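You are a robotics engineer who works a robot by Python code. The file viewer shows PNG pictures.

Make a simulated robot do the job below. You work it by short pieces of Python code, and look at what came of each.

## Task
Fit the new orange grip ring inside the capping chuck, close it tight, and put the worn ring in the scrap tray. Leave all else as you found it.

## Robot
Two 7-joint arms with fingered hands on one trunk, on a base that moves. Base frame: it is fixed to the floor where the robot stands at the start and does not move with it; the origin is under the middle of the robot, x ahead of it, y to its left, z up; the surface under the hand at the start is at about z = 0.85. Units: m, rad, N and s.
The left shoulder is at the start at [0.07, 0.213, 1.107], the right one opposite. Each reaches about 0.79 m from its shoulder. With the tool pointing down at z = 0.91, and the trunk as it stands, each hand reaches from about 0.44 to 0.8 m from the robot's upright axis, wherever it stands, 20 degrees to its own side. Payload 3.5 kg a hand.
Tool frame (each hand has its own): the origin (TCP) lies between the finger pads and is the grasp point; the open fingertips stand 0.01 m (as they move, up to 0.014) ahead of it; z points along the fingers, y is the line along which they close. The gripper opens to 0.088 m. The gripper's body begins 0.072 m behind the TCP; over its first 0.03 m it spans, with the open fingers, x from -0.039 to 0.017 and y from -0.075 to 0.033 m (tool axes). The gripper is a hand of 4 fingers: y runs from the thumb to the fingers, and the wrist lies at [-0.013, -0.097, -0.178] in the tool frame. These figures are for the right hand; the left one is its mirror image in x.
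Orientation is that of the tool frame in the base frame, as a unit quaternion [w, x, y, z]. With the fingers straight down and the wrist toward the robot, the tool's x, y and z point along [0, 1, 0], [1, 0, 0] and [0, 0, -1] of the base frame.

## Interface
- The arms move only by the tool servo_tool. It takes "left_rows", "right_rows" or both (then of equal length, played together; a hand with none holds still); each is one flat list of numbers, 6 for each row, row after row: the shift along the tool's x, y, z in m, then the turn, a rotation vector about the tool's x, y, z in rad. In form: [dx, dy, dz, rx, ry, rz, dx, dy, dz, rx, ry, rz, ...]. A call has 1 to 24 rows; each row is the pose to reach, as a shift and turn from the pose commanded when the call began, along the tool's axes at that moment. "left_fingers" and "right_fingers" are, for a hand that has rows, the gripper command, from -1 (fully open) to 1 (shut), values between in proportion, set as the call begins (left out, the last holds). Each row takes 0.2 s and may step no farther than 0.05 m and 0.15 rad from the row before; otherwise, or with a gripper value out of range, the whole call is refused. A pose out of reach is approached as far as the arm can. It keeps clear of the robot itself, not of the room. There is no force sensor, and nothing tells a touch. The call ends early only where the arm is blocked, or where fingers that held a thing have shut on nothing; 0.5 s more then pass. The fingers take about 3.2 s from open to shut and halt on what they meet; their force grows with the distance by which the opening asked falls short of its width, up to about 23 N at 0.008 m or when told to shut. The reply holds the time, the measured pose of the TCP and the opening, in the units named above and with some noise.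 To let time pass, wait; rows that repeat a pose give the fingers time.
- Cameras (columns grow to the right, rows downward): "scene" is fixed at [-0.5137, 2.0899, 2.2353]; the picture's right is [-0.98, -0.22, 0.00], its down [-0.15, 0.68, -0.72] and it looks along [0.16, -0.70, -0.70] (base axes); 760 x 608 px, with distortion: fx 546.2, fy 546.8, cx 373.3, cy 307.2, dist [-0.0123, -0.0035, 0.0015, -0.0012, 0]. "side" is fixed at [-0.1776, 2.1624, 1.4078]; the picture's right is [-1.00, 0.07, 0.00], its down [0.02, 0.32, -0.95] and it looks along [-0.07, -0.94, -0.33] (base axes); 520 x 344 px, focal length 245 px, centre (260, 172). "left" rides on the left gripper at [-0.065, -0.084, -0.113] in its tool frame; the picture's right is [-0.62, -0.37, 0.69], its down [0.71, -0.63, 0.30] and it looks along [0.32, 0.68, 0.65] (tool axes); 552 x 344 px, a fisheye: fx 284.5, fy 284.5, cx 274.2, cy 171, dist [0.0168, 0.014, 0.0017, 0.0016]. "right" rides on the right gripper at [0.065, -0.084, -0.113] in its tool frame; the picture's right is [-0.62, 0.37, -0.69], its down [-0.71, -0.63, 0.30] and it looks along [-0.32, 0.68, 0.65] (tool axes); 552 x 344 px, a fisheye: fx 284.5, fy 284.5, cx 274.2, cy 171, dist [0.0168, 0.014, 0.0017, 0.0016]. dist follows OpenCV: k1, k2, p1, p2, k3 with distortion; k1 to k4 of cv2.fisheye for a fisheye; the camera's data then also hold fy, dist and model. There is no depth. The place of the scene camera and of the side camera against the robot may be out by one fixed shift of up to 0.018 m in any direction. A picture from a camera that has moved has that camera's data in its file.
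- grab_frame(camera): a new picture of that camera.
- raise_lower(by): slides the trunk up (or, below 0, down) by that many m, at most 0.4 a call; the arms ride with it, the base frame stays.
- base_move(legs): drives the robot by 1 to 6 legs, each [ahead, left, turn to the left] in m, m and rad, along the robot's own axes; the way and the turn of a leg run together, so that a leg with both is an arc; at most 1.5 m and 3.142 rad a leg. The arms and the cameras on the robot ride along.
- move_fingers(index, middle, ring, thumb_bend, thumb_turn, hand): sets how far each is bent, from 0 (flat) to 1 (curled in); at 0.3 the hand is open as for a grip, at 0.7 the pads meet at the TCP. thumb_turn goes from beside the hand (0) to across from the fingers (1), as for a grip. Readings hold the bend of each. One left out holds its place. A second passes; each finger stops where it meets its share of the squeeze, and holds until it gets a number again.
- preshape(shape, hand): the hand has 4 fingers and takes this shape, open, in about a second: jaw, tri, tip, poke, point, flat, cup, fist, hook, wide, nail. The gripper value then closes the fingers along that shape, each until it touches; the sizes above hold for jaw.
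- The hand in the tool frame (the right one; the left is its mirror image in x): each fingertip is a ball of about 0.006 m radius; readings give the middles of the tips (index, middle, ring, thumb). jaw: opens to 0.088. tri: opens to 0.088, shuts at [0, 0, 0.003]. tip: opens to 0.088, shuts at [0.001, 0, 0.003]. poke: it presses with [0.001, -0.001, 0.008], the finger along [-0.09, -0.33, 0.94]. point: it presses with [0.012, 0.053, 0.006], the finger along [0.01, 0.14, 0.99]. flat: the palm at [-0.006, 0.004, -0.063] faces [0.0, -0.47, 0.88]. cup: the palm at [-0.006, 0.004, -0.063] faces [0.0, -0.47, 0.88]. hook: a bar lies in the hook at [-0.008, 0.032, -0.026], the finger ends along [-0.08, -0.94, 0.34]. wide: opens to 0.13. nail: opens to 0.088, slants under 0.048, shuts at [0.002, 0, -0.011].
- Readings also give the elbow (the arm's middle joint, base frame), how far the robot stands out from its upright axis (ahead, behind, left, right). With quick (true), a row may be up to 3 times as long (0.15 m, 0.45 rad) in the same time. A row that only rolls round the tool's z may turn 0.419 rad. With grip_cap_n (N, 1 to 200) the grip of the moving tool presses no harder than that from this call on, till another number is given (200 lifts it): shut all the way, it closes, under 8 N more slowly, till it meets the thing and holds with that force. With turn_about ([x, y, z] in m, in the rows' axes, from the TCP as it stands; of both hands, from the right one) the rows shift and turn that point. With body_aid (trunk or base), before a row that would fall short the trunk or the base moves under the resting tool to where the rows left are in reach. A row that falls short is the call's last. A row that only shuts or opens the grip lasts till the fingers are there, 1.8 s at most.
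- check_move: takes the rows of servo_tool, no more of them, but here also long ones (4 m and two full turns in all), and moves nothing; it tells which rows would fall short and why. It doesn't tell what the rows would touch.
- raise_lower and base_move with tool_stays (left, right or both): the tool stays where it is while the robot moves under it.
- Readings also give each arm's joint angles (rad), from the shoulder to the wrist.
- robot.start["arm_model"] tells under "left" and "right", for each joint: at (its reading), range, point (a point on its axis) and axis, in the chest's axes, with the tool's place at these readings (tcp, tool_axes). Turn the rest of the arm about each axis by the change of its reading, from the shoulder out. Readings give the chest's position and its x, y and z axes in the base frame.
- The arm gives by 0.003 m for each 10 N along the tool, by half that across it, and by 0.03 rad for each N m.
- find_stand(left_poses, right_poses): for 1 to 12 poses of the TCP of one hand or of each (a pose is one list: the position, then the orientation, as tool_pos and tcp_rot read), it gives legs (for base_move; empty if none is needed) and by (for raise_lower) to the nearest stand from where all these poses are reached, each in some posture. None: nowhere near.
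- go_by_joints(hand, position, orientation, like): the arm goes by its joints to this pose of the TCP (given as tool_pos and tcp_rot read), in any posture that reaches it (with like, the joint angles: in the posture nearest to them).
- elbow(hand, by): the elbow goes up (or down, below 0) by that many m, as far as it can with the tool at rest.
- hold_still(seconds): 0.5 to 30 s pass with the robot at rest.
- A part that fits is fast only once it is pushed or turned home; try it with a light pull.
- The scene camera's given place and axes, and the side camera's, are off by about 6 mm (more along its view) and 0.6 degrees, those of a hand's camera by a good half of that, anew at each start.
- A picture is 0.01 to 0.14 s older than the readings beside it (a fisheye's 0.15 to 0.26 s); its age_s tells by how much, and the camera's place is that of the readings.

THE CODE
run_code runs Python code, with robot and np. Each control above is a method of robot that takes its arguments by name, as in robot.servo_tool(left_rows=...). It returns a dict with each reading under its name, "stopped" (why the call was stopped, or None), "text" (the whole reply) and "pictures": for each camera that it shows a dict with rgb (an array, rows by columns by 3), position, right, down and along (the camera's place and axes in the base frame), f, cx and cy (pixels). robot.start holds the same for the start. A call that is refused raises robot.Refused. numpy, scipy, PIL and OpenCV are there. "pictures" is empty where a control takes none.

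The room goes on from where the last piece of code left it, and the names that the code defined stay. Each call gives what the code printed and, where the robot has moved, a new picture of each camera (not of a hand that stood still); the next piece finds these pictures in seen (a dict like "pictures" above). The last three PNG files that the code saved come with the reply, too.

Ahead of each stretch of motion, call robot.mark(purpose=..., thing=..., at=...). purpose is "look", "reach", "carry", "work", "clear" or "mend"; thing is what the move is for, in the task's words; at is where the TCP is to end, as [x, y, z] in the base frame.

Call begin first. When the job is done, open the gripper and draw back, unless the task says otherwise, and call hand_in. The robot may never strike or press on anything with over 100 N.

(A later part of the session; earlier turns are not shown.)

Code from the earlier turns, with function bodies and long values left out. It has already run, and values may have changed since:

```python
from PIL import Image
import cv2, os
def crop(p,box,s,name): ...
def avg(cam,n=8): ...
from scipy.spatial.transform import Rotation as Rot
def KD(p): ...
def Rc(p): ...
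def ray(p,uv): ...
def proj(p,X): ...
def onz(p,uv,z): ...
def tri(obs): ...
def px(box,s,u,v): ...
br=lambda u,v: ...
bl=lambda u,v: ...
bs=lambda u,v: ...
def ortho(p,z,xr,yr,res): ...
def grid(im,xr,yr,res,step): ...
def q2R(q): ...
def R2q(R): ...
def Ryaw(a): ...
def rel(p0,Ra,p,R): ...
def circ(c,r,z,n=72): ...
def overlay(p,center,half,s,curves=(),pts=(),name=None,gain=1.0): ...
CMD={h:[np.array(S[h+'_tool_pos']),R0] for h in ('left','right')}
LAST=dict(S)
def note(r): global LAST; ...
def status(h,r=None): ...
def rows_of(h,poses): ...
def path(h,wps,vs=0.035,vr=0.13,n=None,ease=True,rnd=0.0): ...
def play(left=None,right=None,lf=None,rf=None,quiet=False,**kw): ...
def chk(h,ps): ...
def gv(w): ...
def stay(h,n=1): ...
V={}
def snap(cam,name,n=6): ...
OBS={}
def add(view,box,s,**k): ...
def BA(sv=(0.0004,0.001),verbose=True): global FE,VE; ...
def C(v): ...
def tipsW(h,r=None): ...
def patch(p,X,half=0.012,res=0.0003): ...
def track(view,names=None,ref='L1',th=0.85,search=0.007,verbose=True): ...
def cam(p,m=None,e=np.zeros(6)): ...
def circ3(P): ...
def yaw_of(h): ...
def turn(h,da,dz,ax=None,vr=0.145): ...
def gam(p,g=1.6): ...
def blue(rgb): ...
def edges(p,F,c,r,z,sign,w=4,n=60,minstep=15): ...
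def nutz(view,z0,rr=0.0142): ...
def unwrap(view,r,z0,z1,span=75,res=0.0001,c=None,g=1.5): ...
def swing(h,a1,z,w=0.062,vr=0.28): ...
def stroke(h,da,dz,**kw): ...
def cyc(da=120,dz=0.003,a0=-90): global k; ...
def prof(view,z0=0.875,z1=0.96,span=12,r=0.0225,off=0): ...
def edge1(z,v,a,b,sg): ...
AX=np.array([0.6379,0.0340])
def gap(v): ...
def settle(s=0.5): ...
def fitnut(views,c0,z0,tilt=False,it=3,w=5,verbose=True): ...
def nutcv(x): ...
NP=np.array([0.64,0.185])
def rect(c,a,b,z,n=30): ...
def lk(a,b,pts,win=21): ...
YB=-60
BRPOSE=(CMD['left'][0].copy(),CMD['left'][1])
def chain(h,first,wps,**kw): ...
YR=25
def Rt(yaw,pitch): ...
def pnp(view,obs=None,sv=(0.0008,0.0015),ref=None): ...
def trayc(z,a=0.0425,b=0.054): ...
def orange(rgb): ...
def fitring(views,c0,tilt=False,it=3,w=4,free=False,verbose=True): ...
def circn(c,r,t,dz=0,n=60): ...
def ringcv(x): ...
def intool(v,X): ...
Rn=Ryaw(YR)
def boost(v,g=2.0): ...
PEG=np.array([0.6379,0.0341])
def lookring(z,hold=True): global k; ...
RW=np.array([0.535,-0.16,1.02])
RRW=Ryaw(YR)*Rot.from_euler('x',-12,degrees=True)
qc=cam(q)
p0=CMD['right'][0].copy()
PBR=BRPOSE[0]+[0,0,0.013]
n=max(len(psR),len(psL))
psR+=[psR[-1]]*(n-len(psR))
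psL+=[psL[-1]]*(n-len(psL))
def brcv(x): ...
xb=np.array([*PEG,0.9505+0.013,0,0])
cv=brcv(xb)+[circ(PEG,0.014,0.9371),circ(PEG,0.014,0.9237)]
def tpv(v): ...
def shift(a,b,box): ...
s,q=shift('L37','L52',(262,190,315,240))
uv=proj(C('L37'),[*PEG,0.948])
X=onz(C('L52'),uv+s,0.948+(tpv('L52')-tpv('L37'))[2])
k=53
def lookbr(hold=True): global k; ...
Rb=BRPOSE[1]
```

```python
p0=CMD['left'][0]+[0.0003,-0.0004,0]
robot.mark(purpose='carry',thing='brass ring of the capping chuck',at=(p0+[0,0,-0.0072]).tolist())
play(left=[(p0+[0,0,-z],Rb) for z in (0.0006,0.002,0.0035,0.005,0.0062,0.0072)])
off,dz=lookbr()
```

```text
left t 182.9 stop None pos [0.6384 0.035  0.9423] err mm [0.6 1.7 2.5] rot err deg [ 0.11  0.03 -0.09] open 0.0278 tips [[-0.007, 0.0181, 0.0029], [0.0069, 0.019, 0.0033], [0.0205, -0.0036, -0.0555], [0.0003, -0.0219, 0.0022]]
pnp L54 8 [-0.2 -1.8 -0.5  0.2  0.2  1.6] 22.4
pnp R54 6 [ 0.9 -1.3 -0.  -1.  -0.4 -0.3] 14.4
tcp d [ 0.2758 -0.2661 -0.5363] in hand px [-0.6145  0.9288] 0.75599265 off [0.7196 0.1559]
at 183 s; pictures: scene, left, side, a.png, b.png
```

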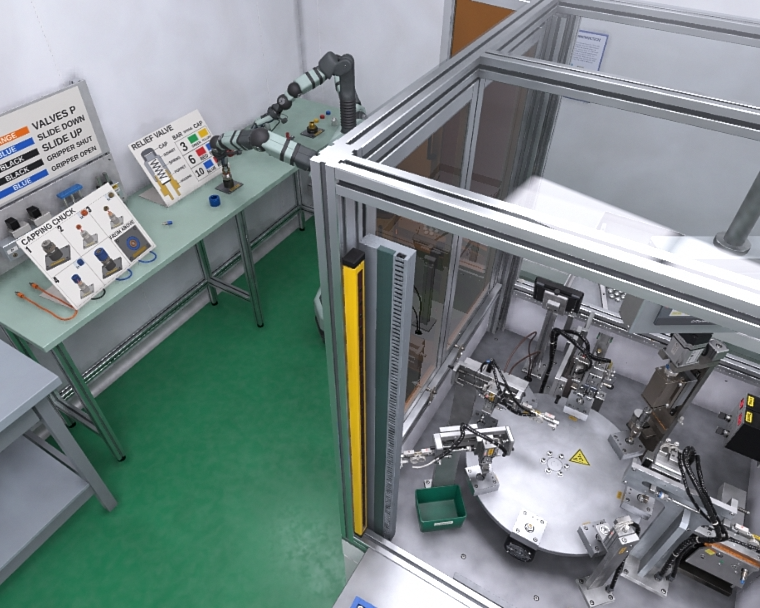

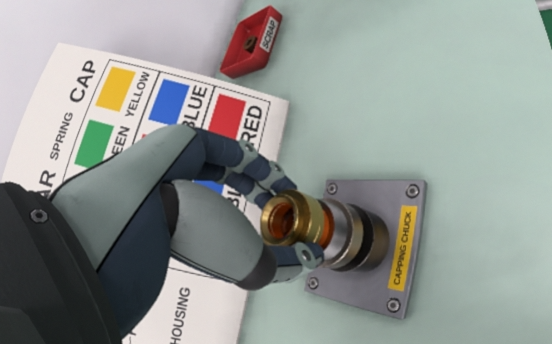

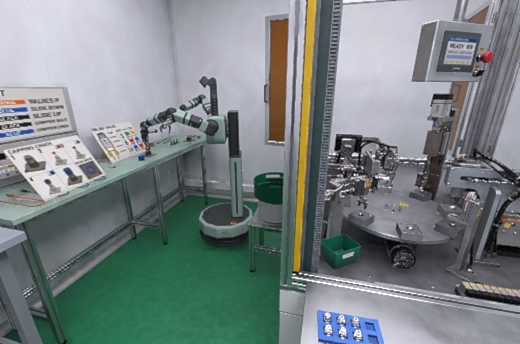

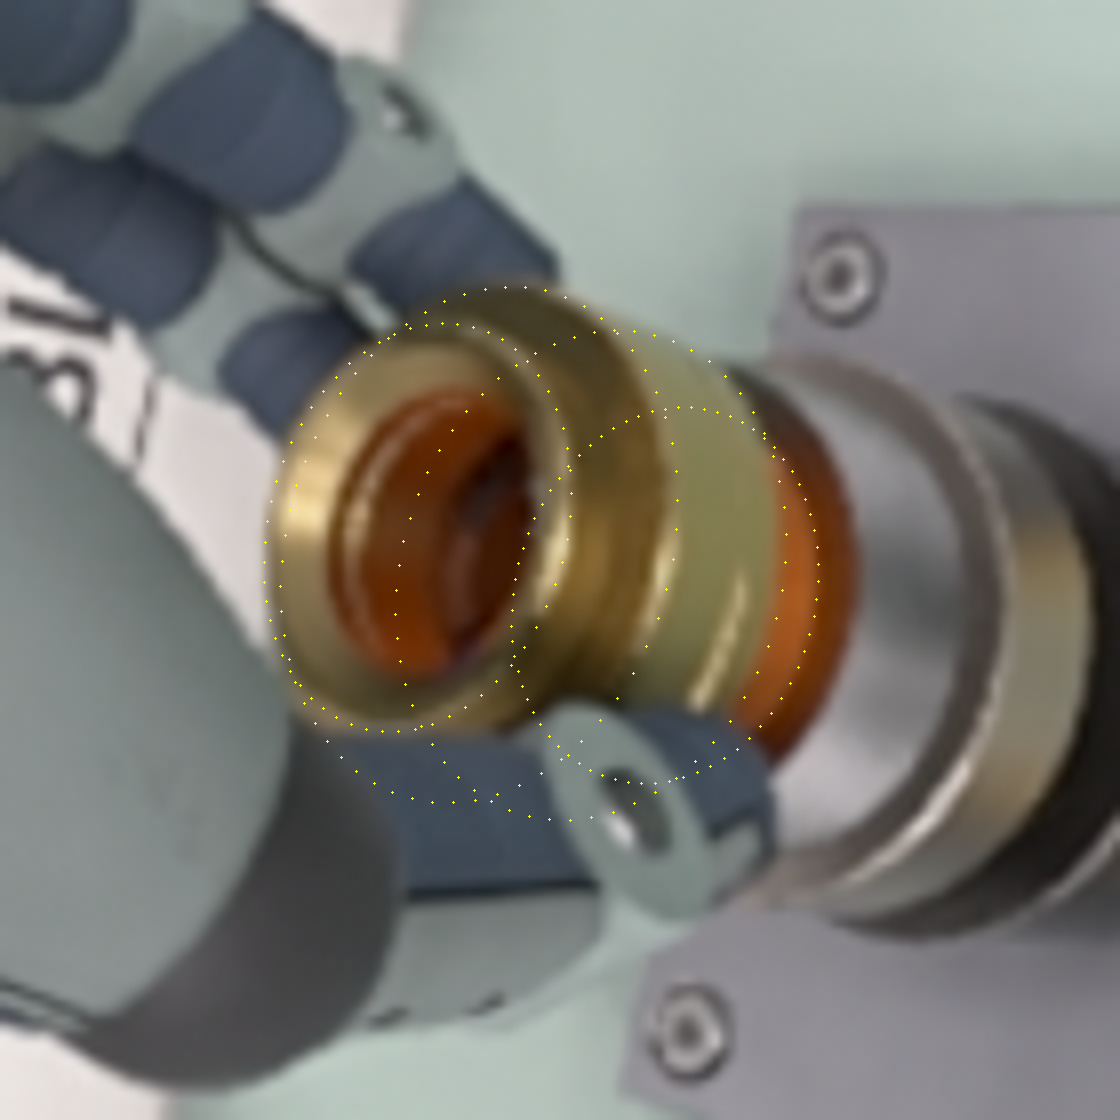

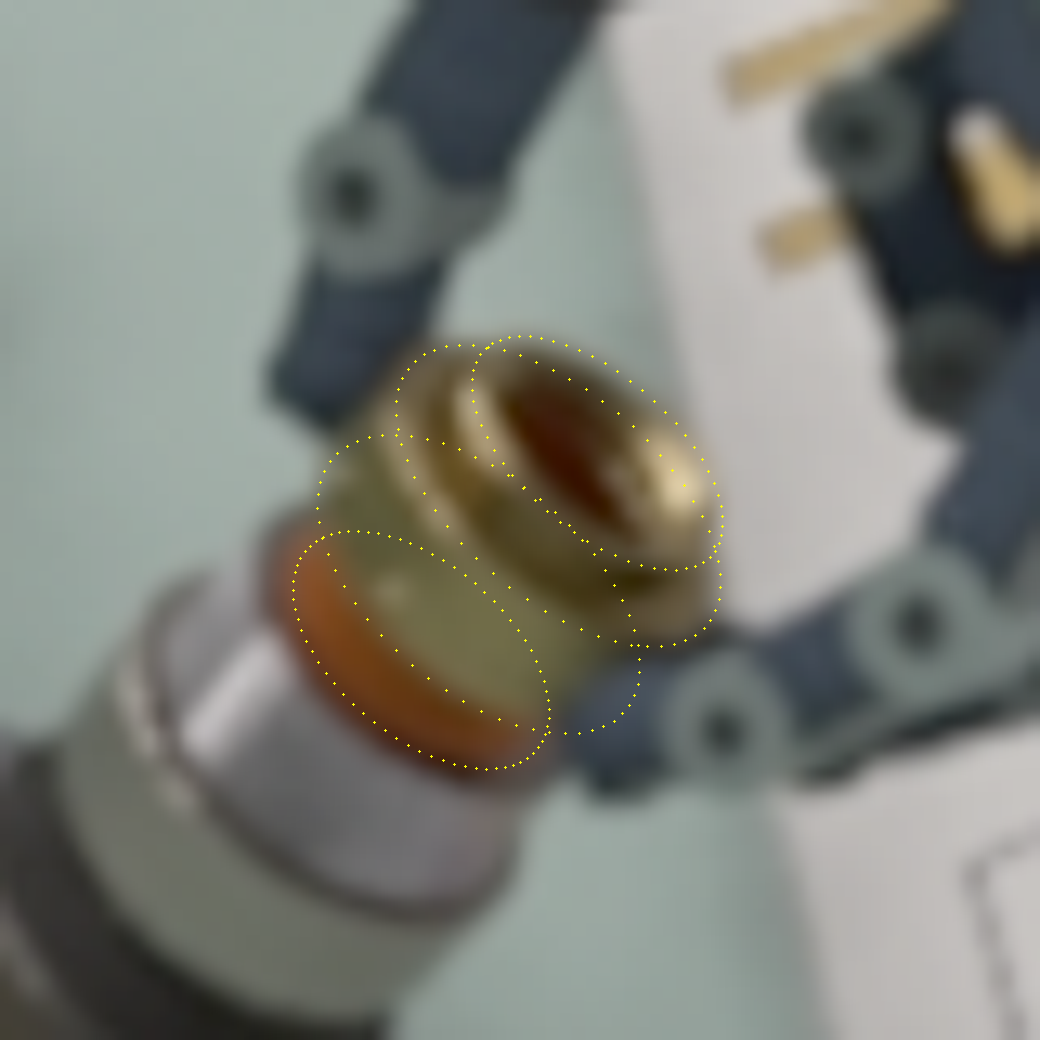

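```python
robot.mark(purpose='clear',thing='brass ring of the capping chuck',at=CMD['left'][0].tolist())
play(left=stay('left'),lf=gv(0.064),grip_cap_n=200)
snap('left','L55');pnp('L55');pnp('L36')
s,q=shift('L36','L55',(262,190,315,245)); X=onz(C('L55'),proj(C('L36'),[*PEG,0.948])+s,0.948); print(s,q,(X[:2]-PEG)*1e3)
cv=brcv(np.array([*PEG,0.9505,0,0]))
Image.fromarray(np.hstack([overlay(C(v),[*AX,0.935],55,7,cv,gain=1.3)[0] for v in ('L36','L55')])).save('a.png')
if np.linalg.norm(X[:2]-PEG)<0.001:
    p0=CMD['left'][0].copy(); PG=np.array([0.6398,0.1848,0.8695])
    robot.mark(purpose='reach',thing='blue nut of the capping chuck',at=PG.tolist())
    ps=chain('left',[(p0+[0,0,0.008],Rb),(p0+[0,0,0.024],Rb)],[(p0+[0,0.008,0.048],Ryaw(YB+3)),([0.64,0.14,0.98],Ryaw(-15)),([*PG[:2],0.93],Ryaw(10)),([*PG[:2],0.903],Ryaw(10))],vs=0.028,rnd=0.015)
    play(left=ps); settle()
    snap('left','L56');snap('right','R56');pnp('R56',ref='R1');pnp('L56',ref='L31')
    x=fitnut(['L56'],NP,0.884); print(intool('L56',x[:3])); x2=fitnut(['L56','R56'],NP,0.884)
    overlay(C('L56'),x[:3],80,7,nutcv(x),tipsW('left'),name='b.png',gain=1.4); overlay(C('R56'),[*AX,0.94],40,13,cv,name='c.png',gain=1.4)
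```

```text
left t 185.0 stop None pos [0.6374 0.0334 0.9396] err mm [-0.4  0.1 -0.2] rot err deg [ 0.08  0.14 -0.09] open 0.0636 tips [[-0.0077, 0.0378, 0.0035], [0.0072, 0.0389, 0.0036], [0.0211, -0.0055, -0.0477], [-0.0001, -0.0398, 0.0031]]
pnp L55 7 [ 0.5 -0.4  0.1  0.3  0.3  1.1] 24.3
pnp L36 7 [-0.5 -0.9  0.4  0.2  0.6  1.2] 26.0
[-3.0983 -1.1779] 0.7211056 [0.0585 0.0303]
left t 188.4 stop None pos [0.6393 0.185  0.9038] err mm [-0.5  0.2  0.8] rot err deg [-0.19  0.31 -0.18] open 0.0637 tips [[-0.0077, 0.0378, 0.0035], [0.0072, 0.0389, 0.0036], [0.0209, -0.0058, -0.0465], [-0.0001, -0.0398, 0.0031]]
pnp R56 6 [ 1.1 -1.2 -0.1 -1.1 -0.4 -0.2] 15.0
Traceback (most recent call last):
  File "code50", line 13, in <module>
    snap('left','L56');snap('right','R56');pnp('R56',ref='R1');pnp('L56',ref='L31')
                                                               ~~~^^^^^^^^^^^^^^^^^
  File "code36", line 7, in pnp
    obs=track(view,ref=ref,verbose=False)
  File "code10", line 12, in track
    Xr=onz(C(rf),OBS[rf][nn],FE[nn][2]); hs=0.0055 if n[0]=='s' else 0.004; res=0.0003
                 ~~~~~~~^^^^
KeyError: 'sFR'
at 189 s; pictures: scene, left, side, a.png
```

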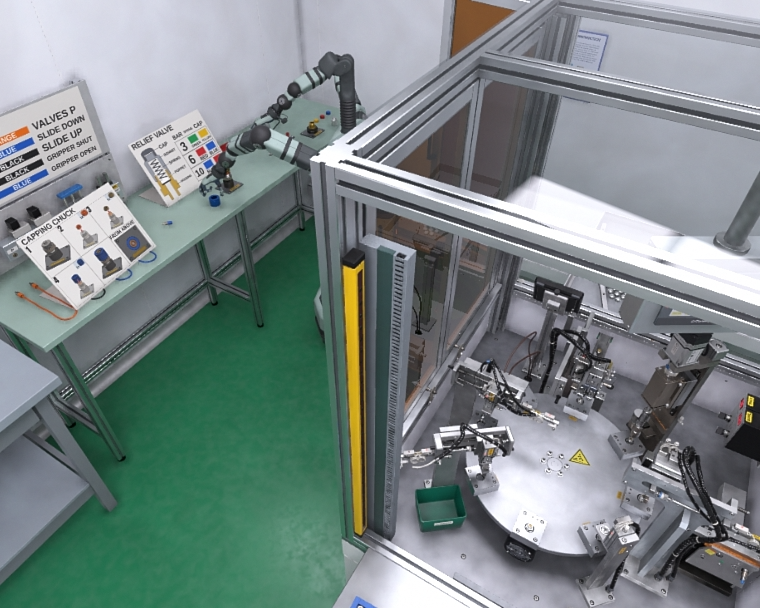

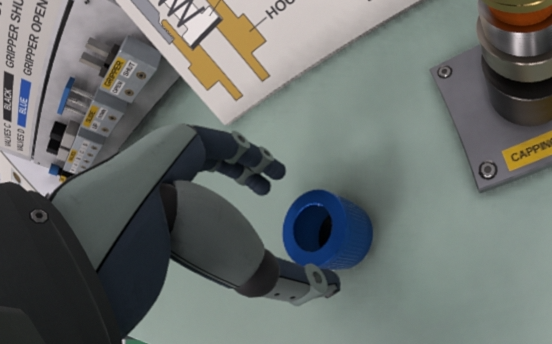

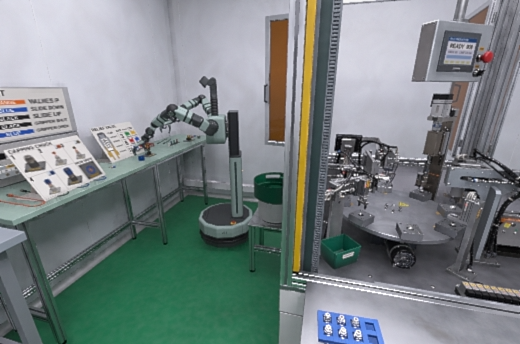

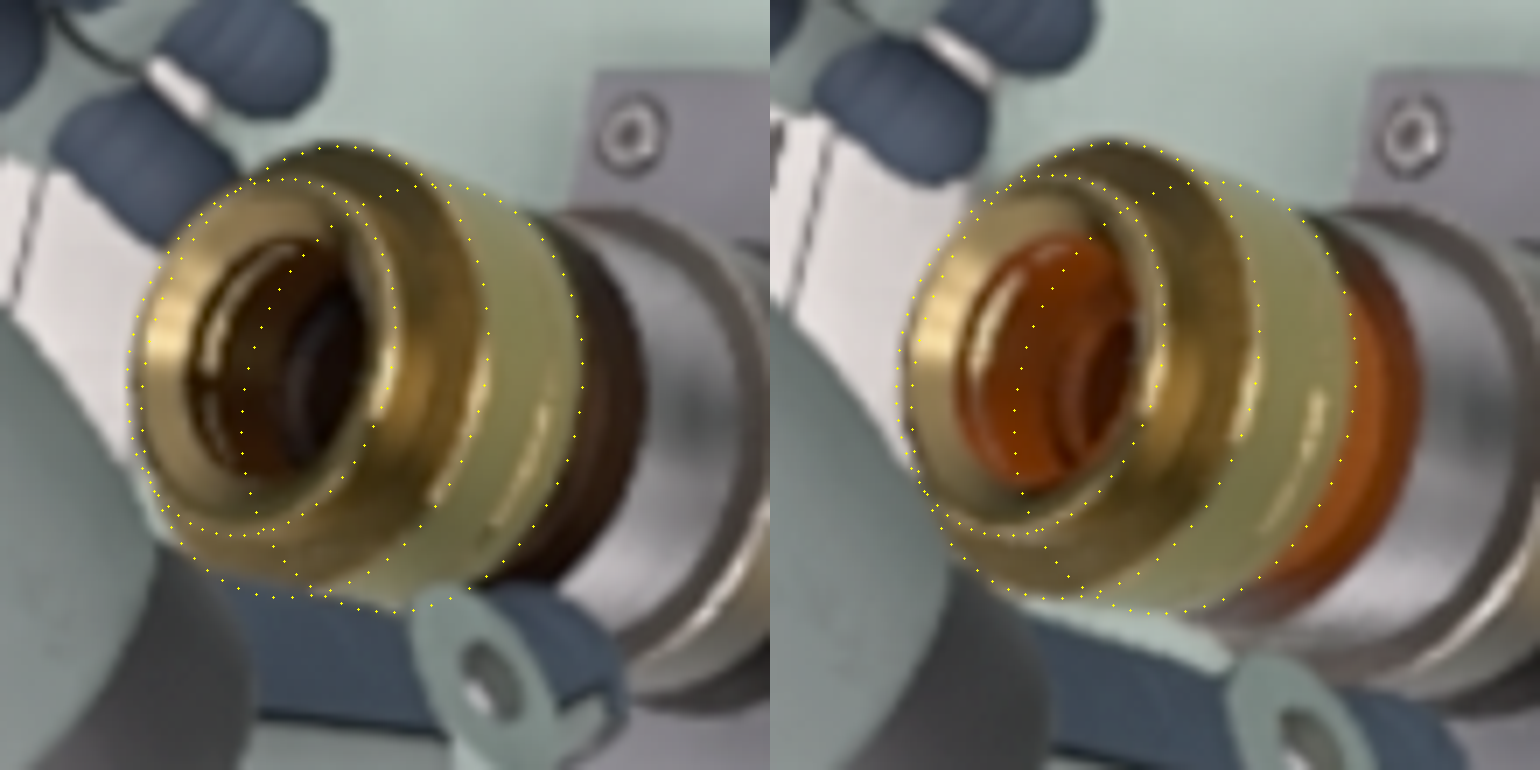

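```python
pnp('L56',track('L56',names=['sBL','sFL','lb3','lb4'],ref='L31'))
x=fitnut(['L56'],NP,0.884); d=intool('L56',x[:3]); print(d)
assert np.hypot(*d[:2])<0.003
PG=CMD['left'][0].copy(); PG[:2]+=x[:2]-tpv('L56')[:2]; PG[2]=0.8685
robot.mark(purpose='reach',thing='blue nut of the capping chuck',at=PG.tolist())
play(left=path('left',[(PG,Ryaw(10))],vs=0.012),lf=gv(0.058))
snap('left','L57'); x=fitnut(['L57'],NP,0.884,True); print(intool('L57',x[:3]))
play(left=stay('left'),lf=1,grip_cap_n=200); print(circ3(np.array(LAST['left_fingertips'])[[0,1,3]]))
snap('left','L58'); x=fitnut(['L58'],NP,0.884,True); print(intool('L58',x[:3]))
overlay(C('L58'),x[:3],80,7,nutcv(x),tipsW('left'),name='b.png',gain=1.4); overlay(C('R56'),[*AX,0.94],40,13,cv,name='c.png',gain=1.4)
ps=[(np.array([0.64,0.185,0.93]),Ryaw(10)),(np.array([*AX,0.995]),Ryaw(30)),(np.array([*AX,0.94]),Ryaw(30))]+[(np.array([*AX,0.937]),Ryaw(a)) for a in range(35,-100,-10)]
chk('left',ps)
```

```text
L56 sBL 0.94 [-0.4 -0. ]
L56 sFL 0.95 [-0.5  0.1]
L56 lb3 0.99 [-0.5 -0.1]
L56 lb4 1.0 [-0.7  0. ]
pnp L56 4 [ 0.6 -0.  -0.2  0.1  0.   0.1] 3.4
nut [ 0.6395  0.1844  0.8836 -0.      0.    ] n 112 med 0.00018411348092281943
[-0.0003 -0.0007  0.02  ]
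left t 190.0 stop None pos [0.6383 0.1837 0.8694] err mm [-0.8 -0.6  0.9] rot err deg [-0.1   0.24 -0.34] open 0.0582 tips [[-0.007, 0.0344, 0.0037], [0.0068, 0.0356, 0.0028], [0.0209, -0.0058, -0.0465], [0.0004, -0.0365, 0.003]]
nut [ 0.6386  0.1841  0.8804 -0.0295  0.0205] n 66 med 0.00015784294706444602
[ 0.0003  0.0003 -0.011 ]
left t 191.7 stop None pos [0.6384 0.1838 0.8697] err mm [-0.7 -0.5  1.2] rot err deg [-0.01  0.16 -0.18] open 0.034 tips [[-0.0071, 0.0246, 0.0022], [0.0079, 0.0225, 0.0029], [0.0209, -0.0058, -0.05], [-0.0001, -0.0266, 0.0029]]
(array([-0.003 , -0.0009]), np.float64(0.02584464390809221))
nut [ 0.6378  0.1831  0.8845 -0.0231  0.0071] n 52 med 0.00020366845462561727
[-0.0006 -0.0007 -0.0148]
every row is in reach
left fingertips at the last pose, as now bent (base frame): [[0.628, 0.01, 0.934], [0.644, 0.01, 0.934], [0.659, 0.038, 0.987], [0.64, 0.061, 0.934]]
at 192 s; pictures: scene, left, side, b.png, c.png
```

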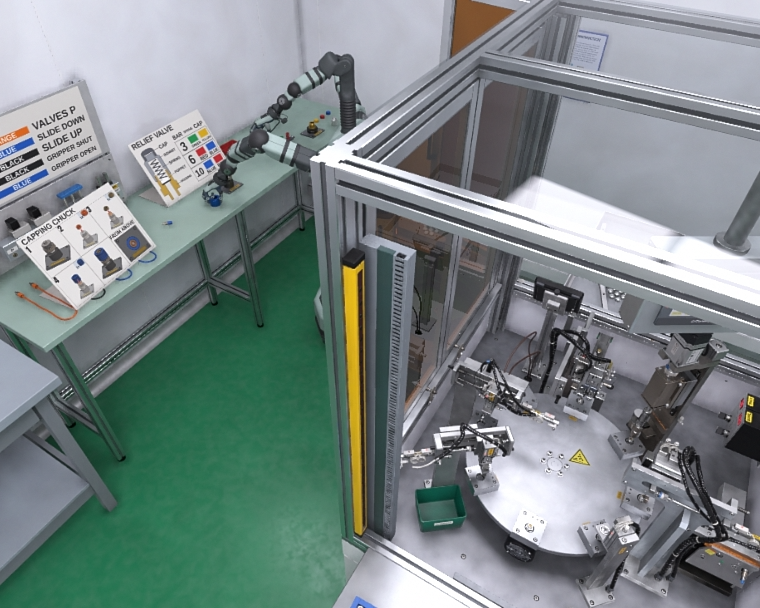

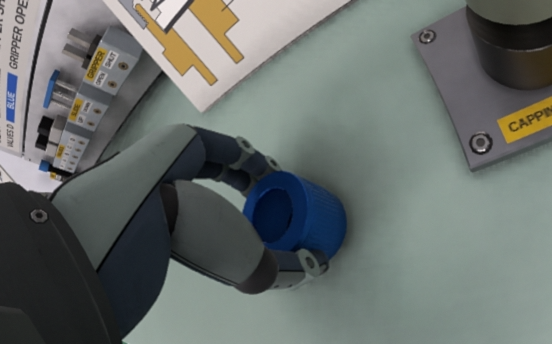

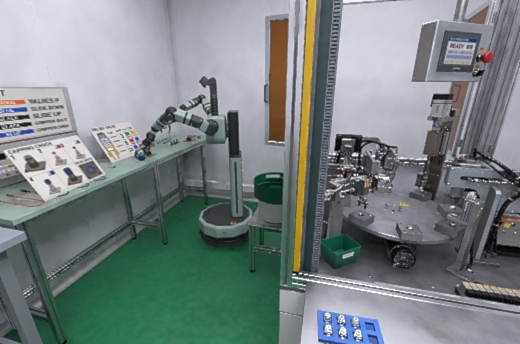

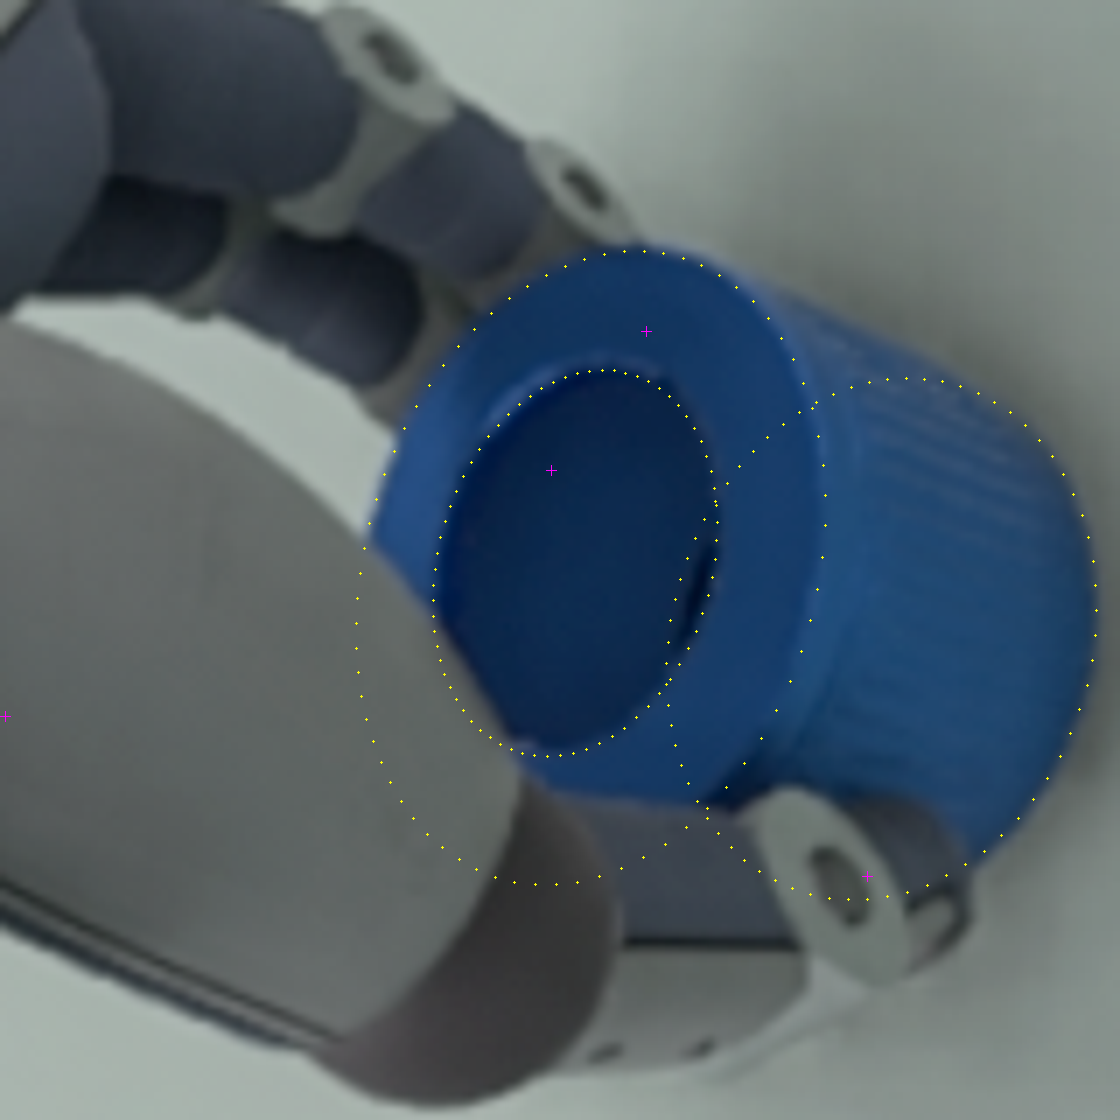

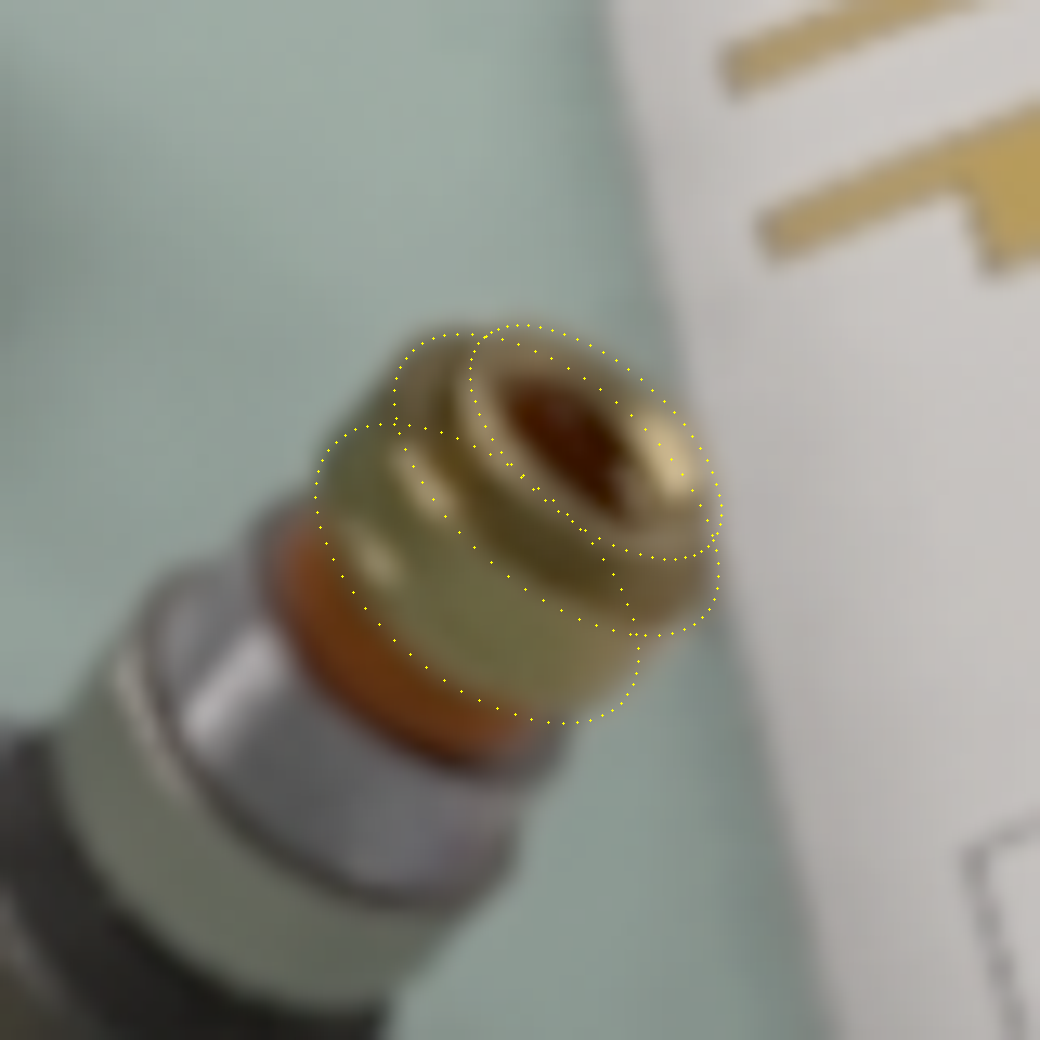

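```python
robot.mark(purpose='carry',thing='blue nut of the capping chuck',at=[*AX,0.941])
Rn=Ryaw(10); PA=np.array([0.6383,0.0355,0.977])
ps=chain('left',[(PG+[0,0,0.005],Rn),(PG+[0,0,0.02],Rn)],[(PG+[0,-0.008,0.065],Ryaw(12)),([0.639,0.115,0.996],Ryaw(24)),([0.6383,0.041,1.0],Ryaw(30)),(PA,Ryaw(30))],vs=0.027,rnd=0.016)
print(np.array([p for p,_ in ps]))
play(left=ps)
k=59
def looknut(z,hold=True,c=None):
    global k
    if hold: settle()
    a,b='L%d'%k,'R%d'%k; k+=1
    snap('left',a);snap('right',b); pnp(a);pnp(b,ref='R1')
    x=fitnut([a,b],AX if c is None else c,z); xt=fitnut([a,b],x[:2],x[2],True); xl=fitnut([a],x[:2],x[2]); print('off',(x[:2]-PEG)*1e3,'tool',intool(a,x[:3]),'tcp',tpv(a))
    overlay(C(a),[*AX,z-0.035],85,7,nutcv(x),name='a.png',gain=1.5);overlay(C(b),[*AX,z-0.03],45,12,nutcv(x),name='b.png',gain=1.5)
    return x
x=looknut(0.992)
for a,b in (('L21','R21'),('L25','R25'),('L3','R3')):
    pnp(a) if a not in OBS else None; pnp(b,ref='R1'); fitnut([a,b],AX,0.9505 if a=='L3' else 0.955); fitnut([a,b],AX,0.9505 if a=='L3' else 0.955,True)
```

```text
[[0.6391 0.1843 0.8735]
 [0.6391 0.1843 0.8885]
 [0.6391 0.1821 0.9011]
 [0.6391 0.1767 0.926 ]
 [0.6391 0.1634 0.9467]
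 [0.6391 0.1454 0.965 ]
 [0.639  0.1274 0.9833]
 [0.6389 0.1067 0.9955]
 [0.6387 0.0815 0.9978]
 [0.6384 0.0559 0.9991]
 [0.6383 0.0387 0.9893]
 [0.6383 0.0355 0.977 ]]
left t 194.6 stop None pos [0.6395 0.035  0.979 ] err mm [ 1.2 -0.5  2. ] rot err deg [ 0.02  0.26 -0.26] open 0.0329 tips [[-0.0077, 0.0238, 0.0037], [0.0079, 0.0225, 0.0029], [0.0208, -0.0039, -0.0551], [0.0014, -0.0266, 0.003]]
pnp L59 6 [-0.3 -0.7 -0.4 -0.5 -0.3  2.1] 15.6
pnp R59 6 [ 0.8 -1.2 -0.1 -1.  -0.3 -0.1] 15.3
nut [ 0.6387  0.0329  0.9928  0.     -0.    ] n 106 med 0.0004897451012113377
nut [ 0.6389  0.0321  0.9931  0.0134 -0.0286] n 105 med 0.00028969554771721834
nut [ 0.6385  0.0328  0.9931 -0.     -0.    ] n 57 med 0.0002643566479616638
off [ 0.7516 -1.1516] tool [-0.0006 -0.0008 -0.0142] tcp [0.639  0.0339 0.9787]
pnp R21 6 [ 0.3 -2.1 -0.4 -1.6  0.1 -0.6] 16.8
nut [ 0.6375  0.0337  0.9551 -0.     -0.    ] n 146 med 0.00033945082266031296
nut [ 0.6375  0.0337  0.9551 -0.0041 -0.004 ] n 145 med 0.00031789762659566005
pnp L25 5 [-0.2 -0.4 -0.2 -0.4  0.1 -0.6] 3.3
pnp R25 6 [ 1.  -1.8  0.1 -1.3 -0.6 -0.9] 16.3
nut [ 0.6376  0.0336  0.9559 -0.     -0.    ] n 158 med 0.0003522368290218656
nut [ 0.6375  0.0335  0.956  -0.0016  0.0003] n 157 med 0.00032797632932017595
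pnp R3 6 [-0.1 -0.2 -0.  -0.6  0.2  0.7] 7.6
nut [0.6379 0.0345 0.9504 0.     0.    ] n 198 med 0.0002962249491294507
nut [0.6379 0.0345 0.9504 0.0024 0.0037] n 197 med 0.0002895785870484259
at 195 s; pictures: scene, left, side, a.png, b.png
```

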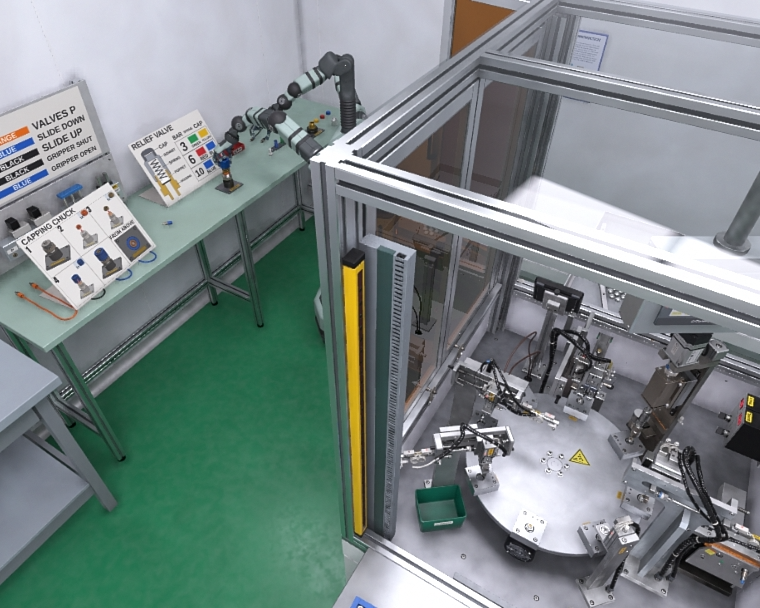

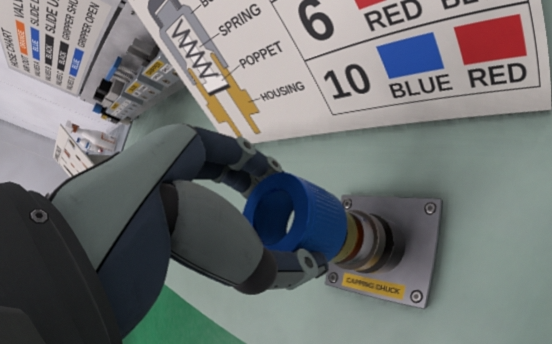

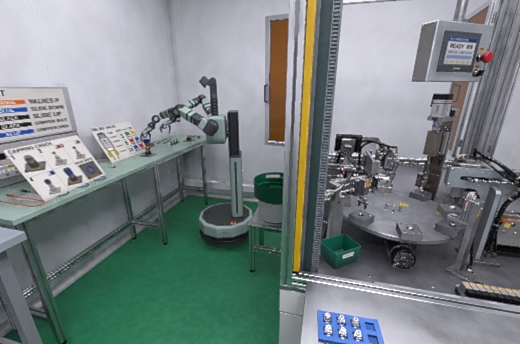

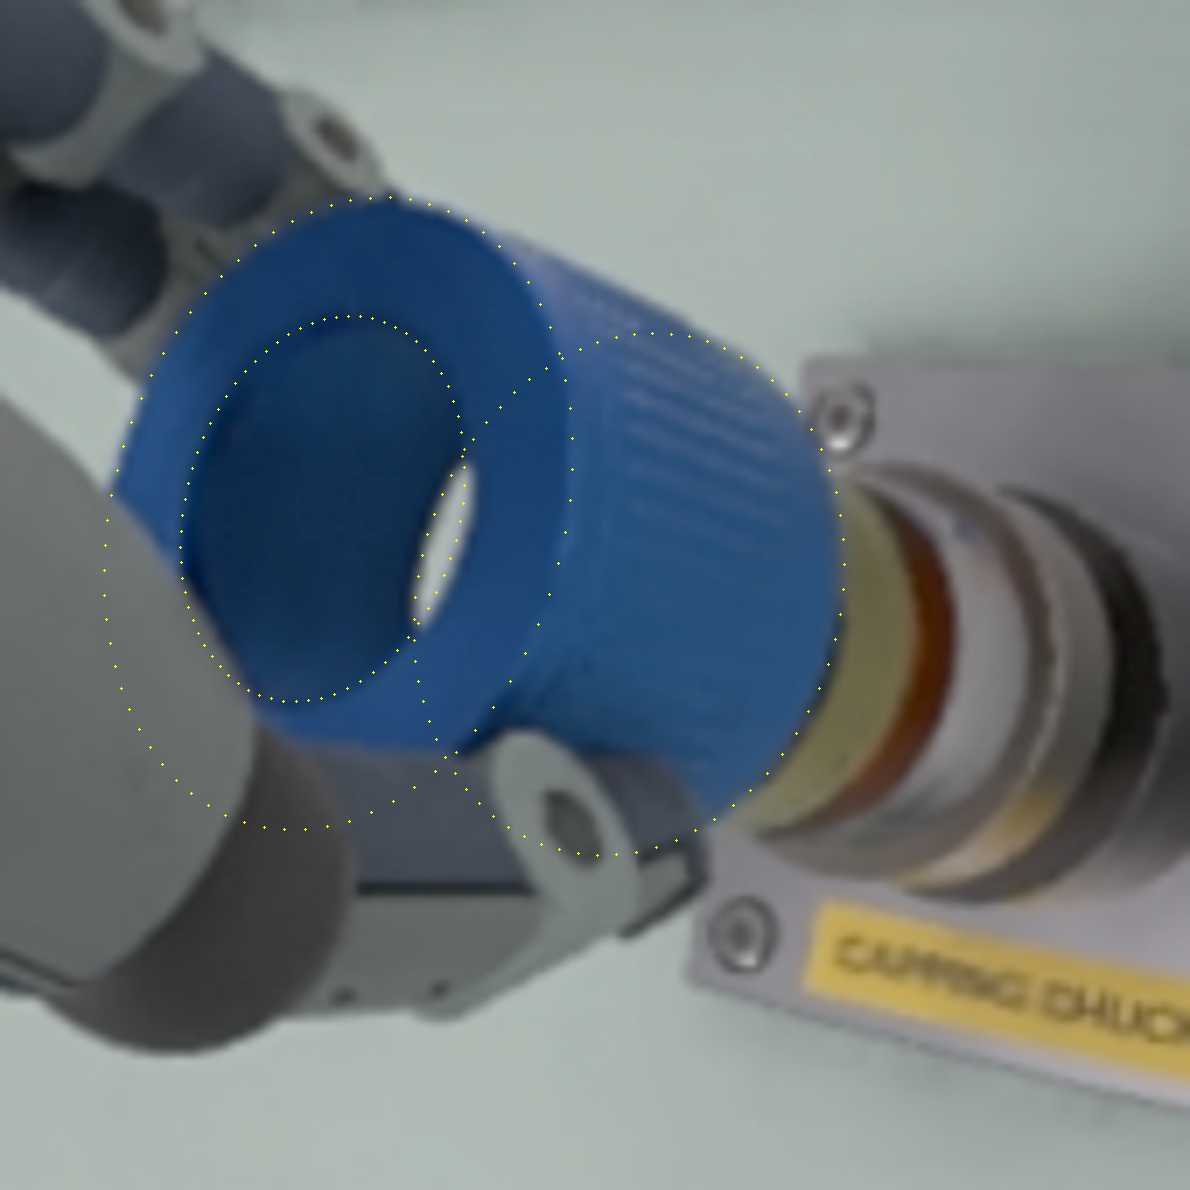

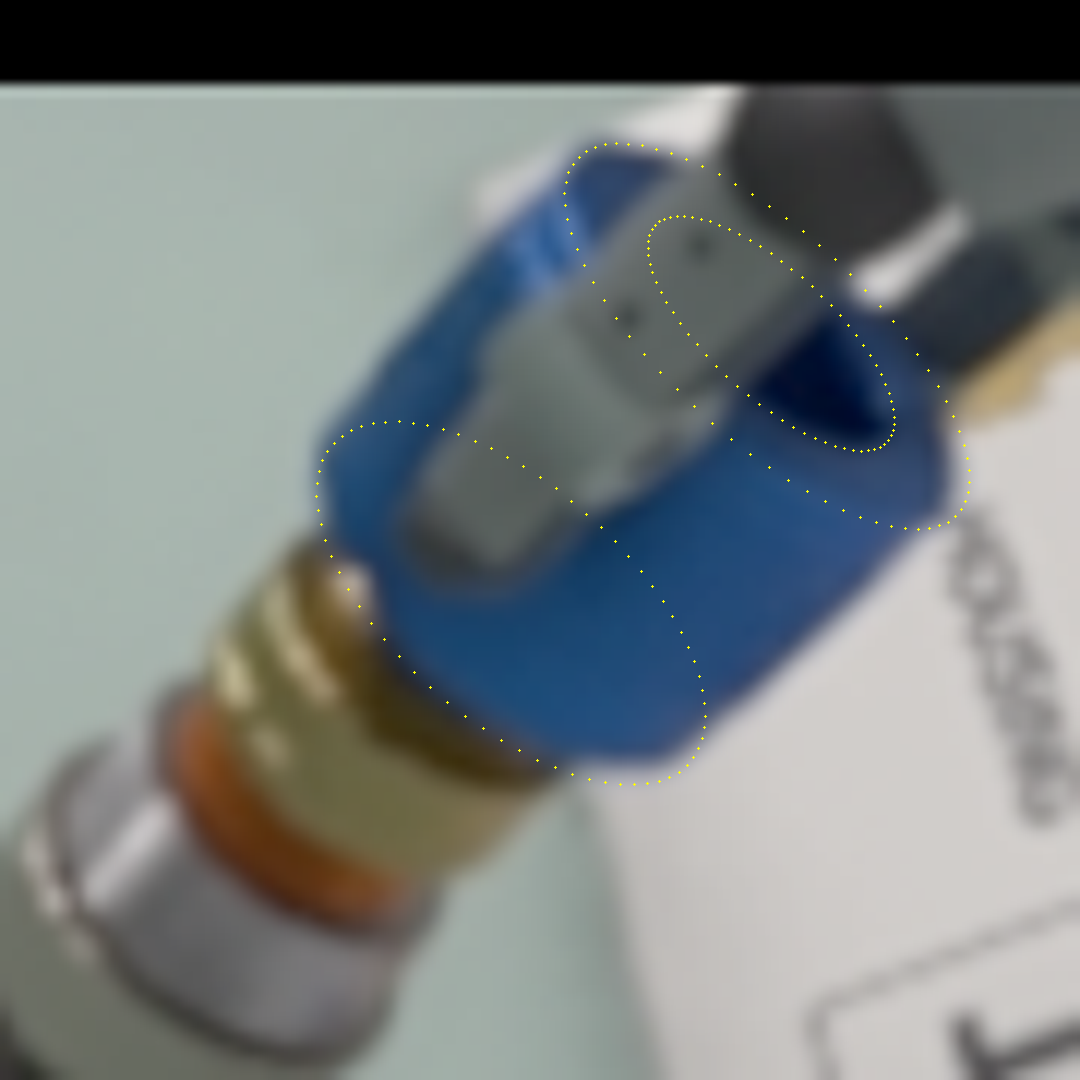

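```python
NAX=np.array([0.6376,0.0338]); Rn=Ryaw(30)
p0=CMD['left'][0]+[-0.0009,0.0009,0]
robot.mark(purpose='carry',thing='blue nut of the capping chuck',at=(p0+[0,0,-0.037]).tolist())
play(left=[(p0+[0,0,-z],Rn) for z in (0.002,0.006,0.011,0.016,0.021,0.026,0.0295,0.031)])
x=looknut(0.9618)
```

```text
left t 196.9 stop None pos [0.6375 0.0358 0.9466] err mm [ 0.1 -0.6  0.6] rot err deg [0.11 0.2  0.1 ] open 0.033 tips [[-0.007, 0.0245, 0.0027], [0.0079, 0.0225, 0.0029], [0.0208, -0.0039, -0.0551], [0.0014, -0.0266, 0.003]]
pnp L60 5 [ 0.2 -0.6  0.3 -0.4 -0.4  3.8] 16.1
pnp R60 6 [ 1.  -1.  -0.1 -1.1 -0.3 -0.2] 15.8
nut [ 0.6376  0.0343  0.9612 -0.     -0.    ] n 149 med 0.00036842518913827137
nut [ 0.6377  0.0346  0.9608 -0.0142 -0.    ] n 150 med 0.00040238520012339605
nut [ 0.6375  0.034   0.9615 -0.     -0.    ] n 87 med 0.00015005610058651045
off [-0.2734  0.232 ] tool [-0.0008 -0.0006 -0.0139] tcp [0.6377 0.0353 0.9472]
at 197 s; pictures: scene, left, side, a.png, b.png
```

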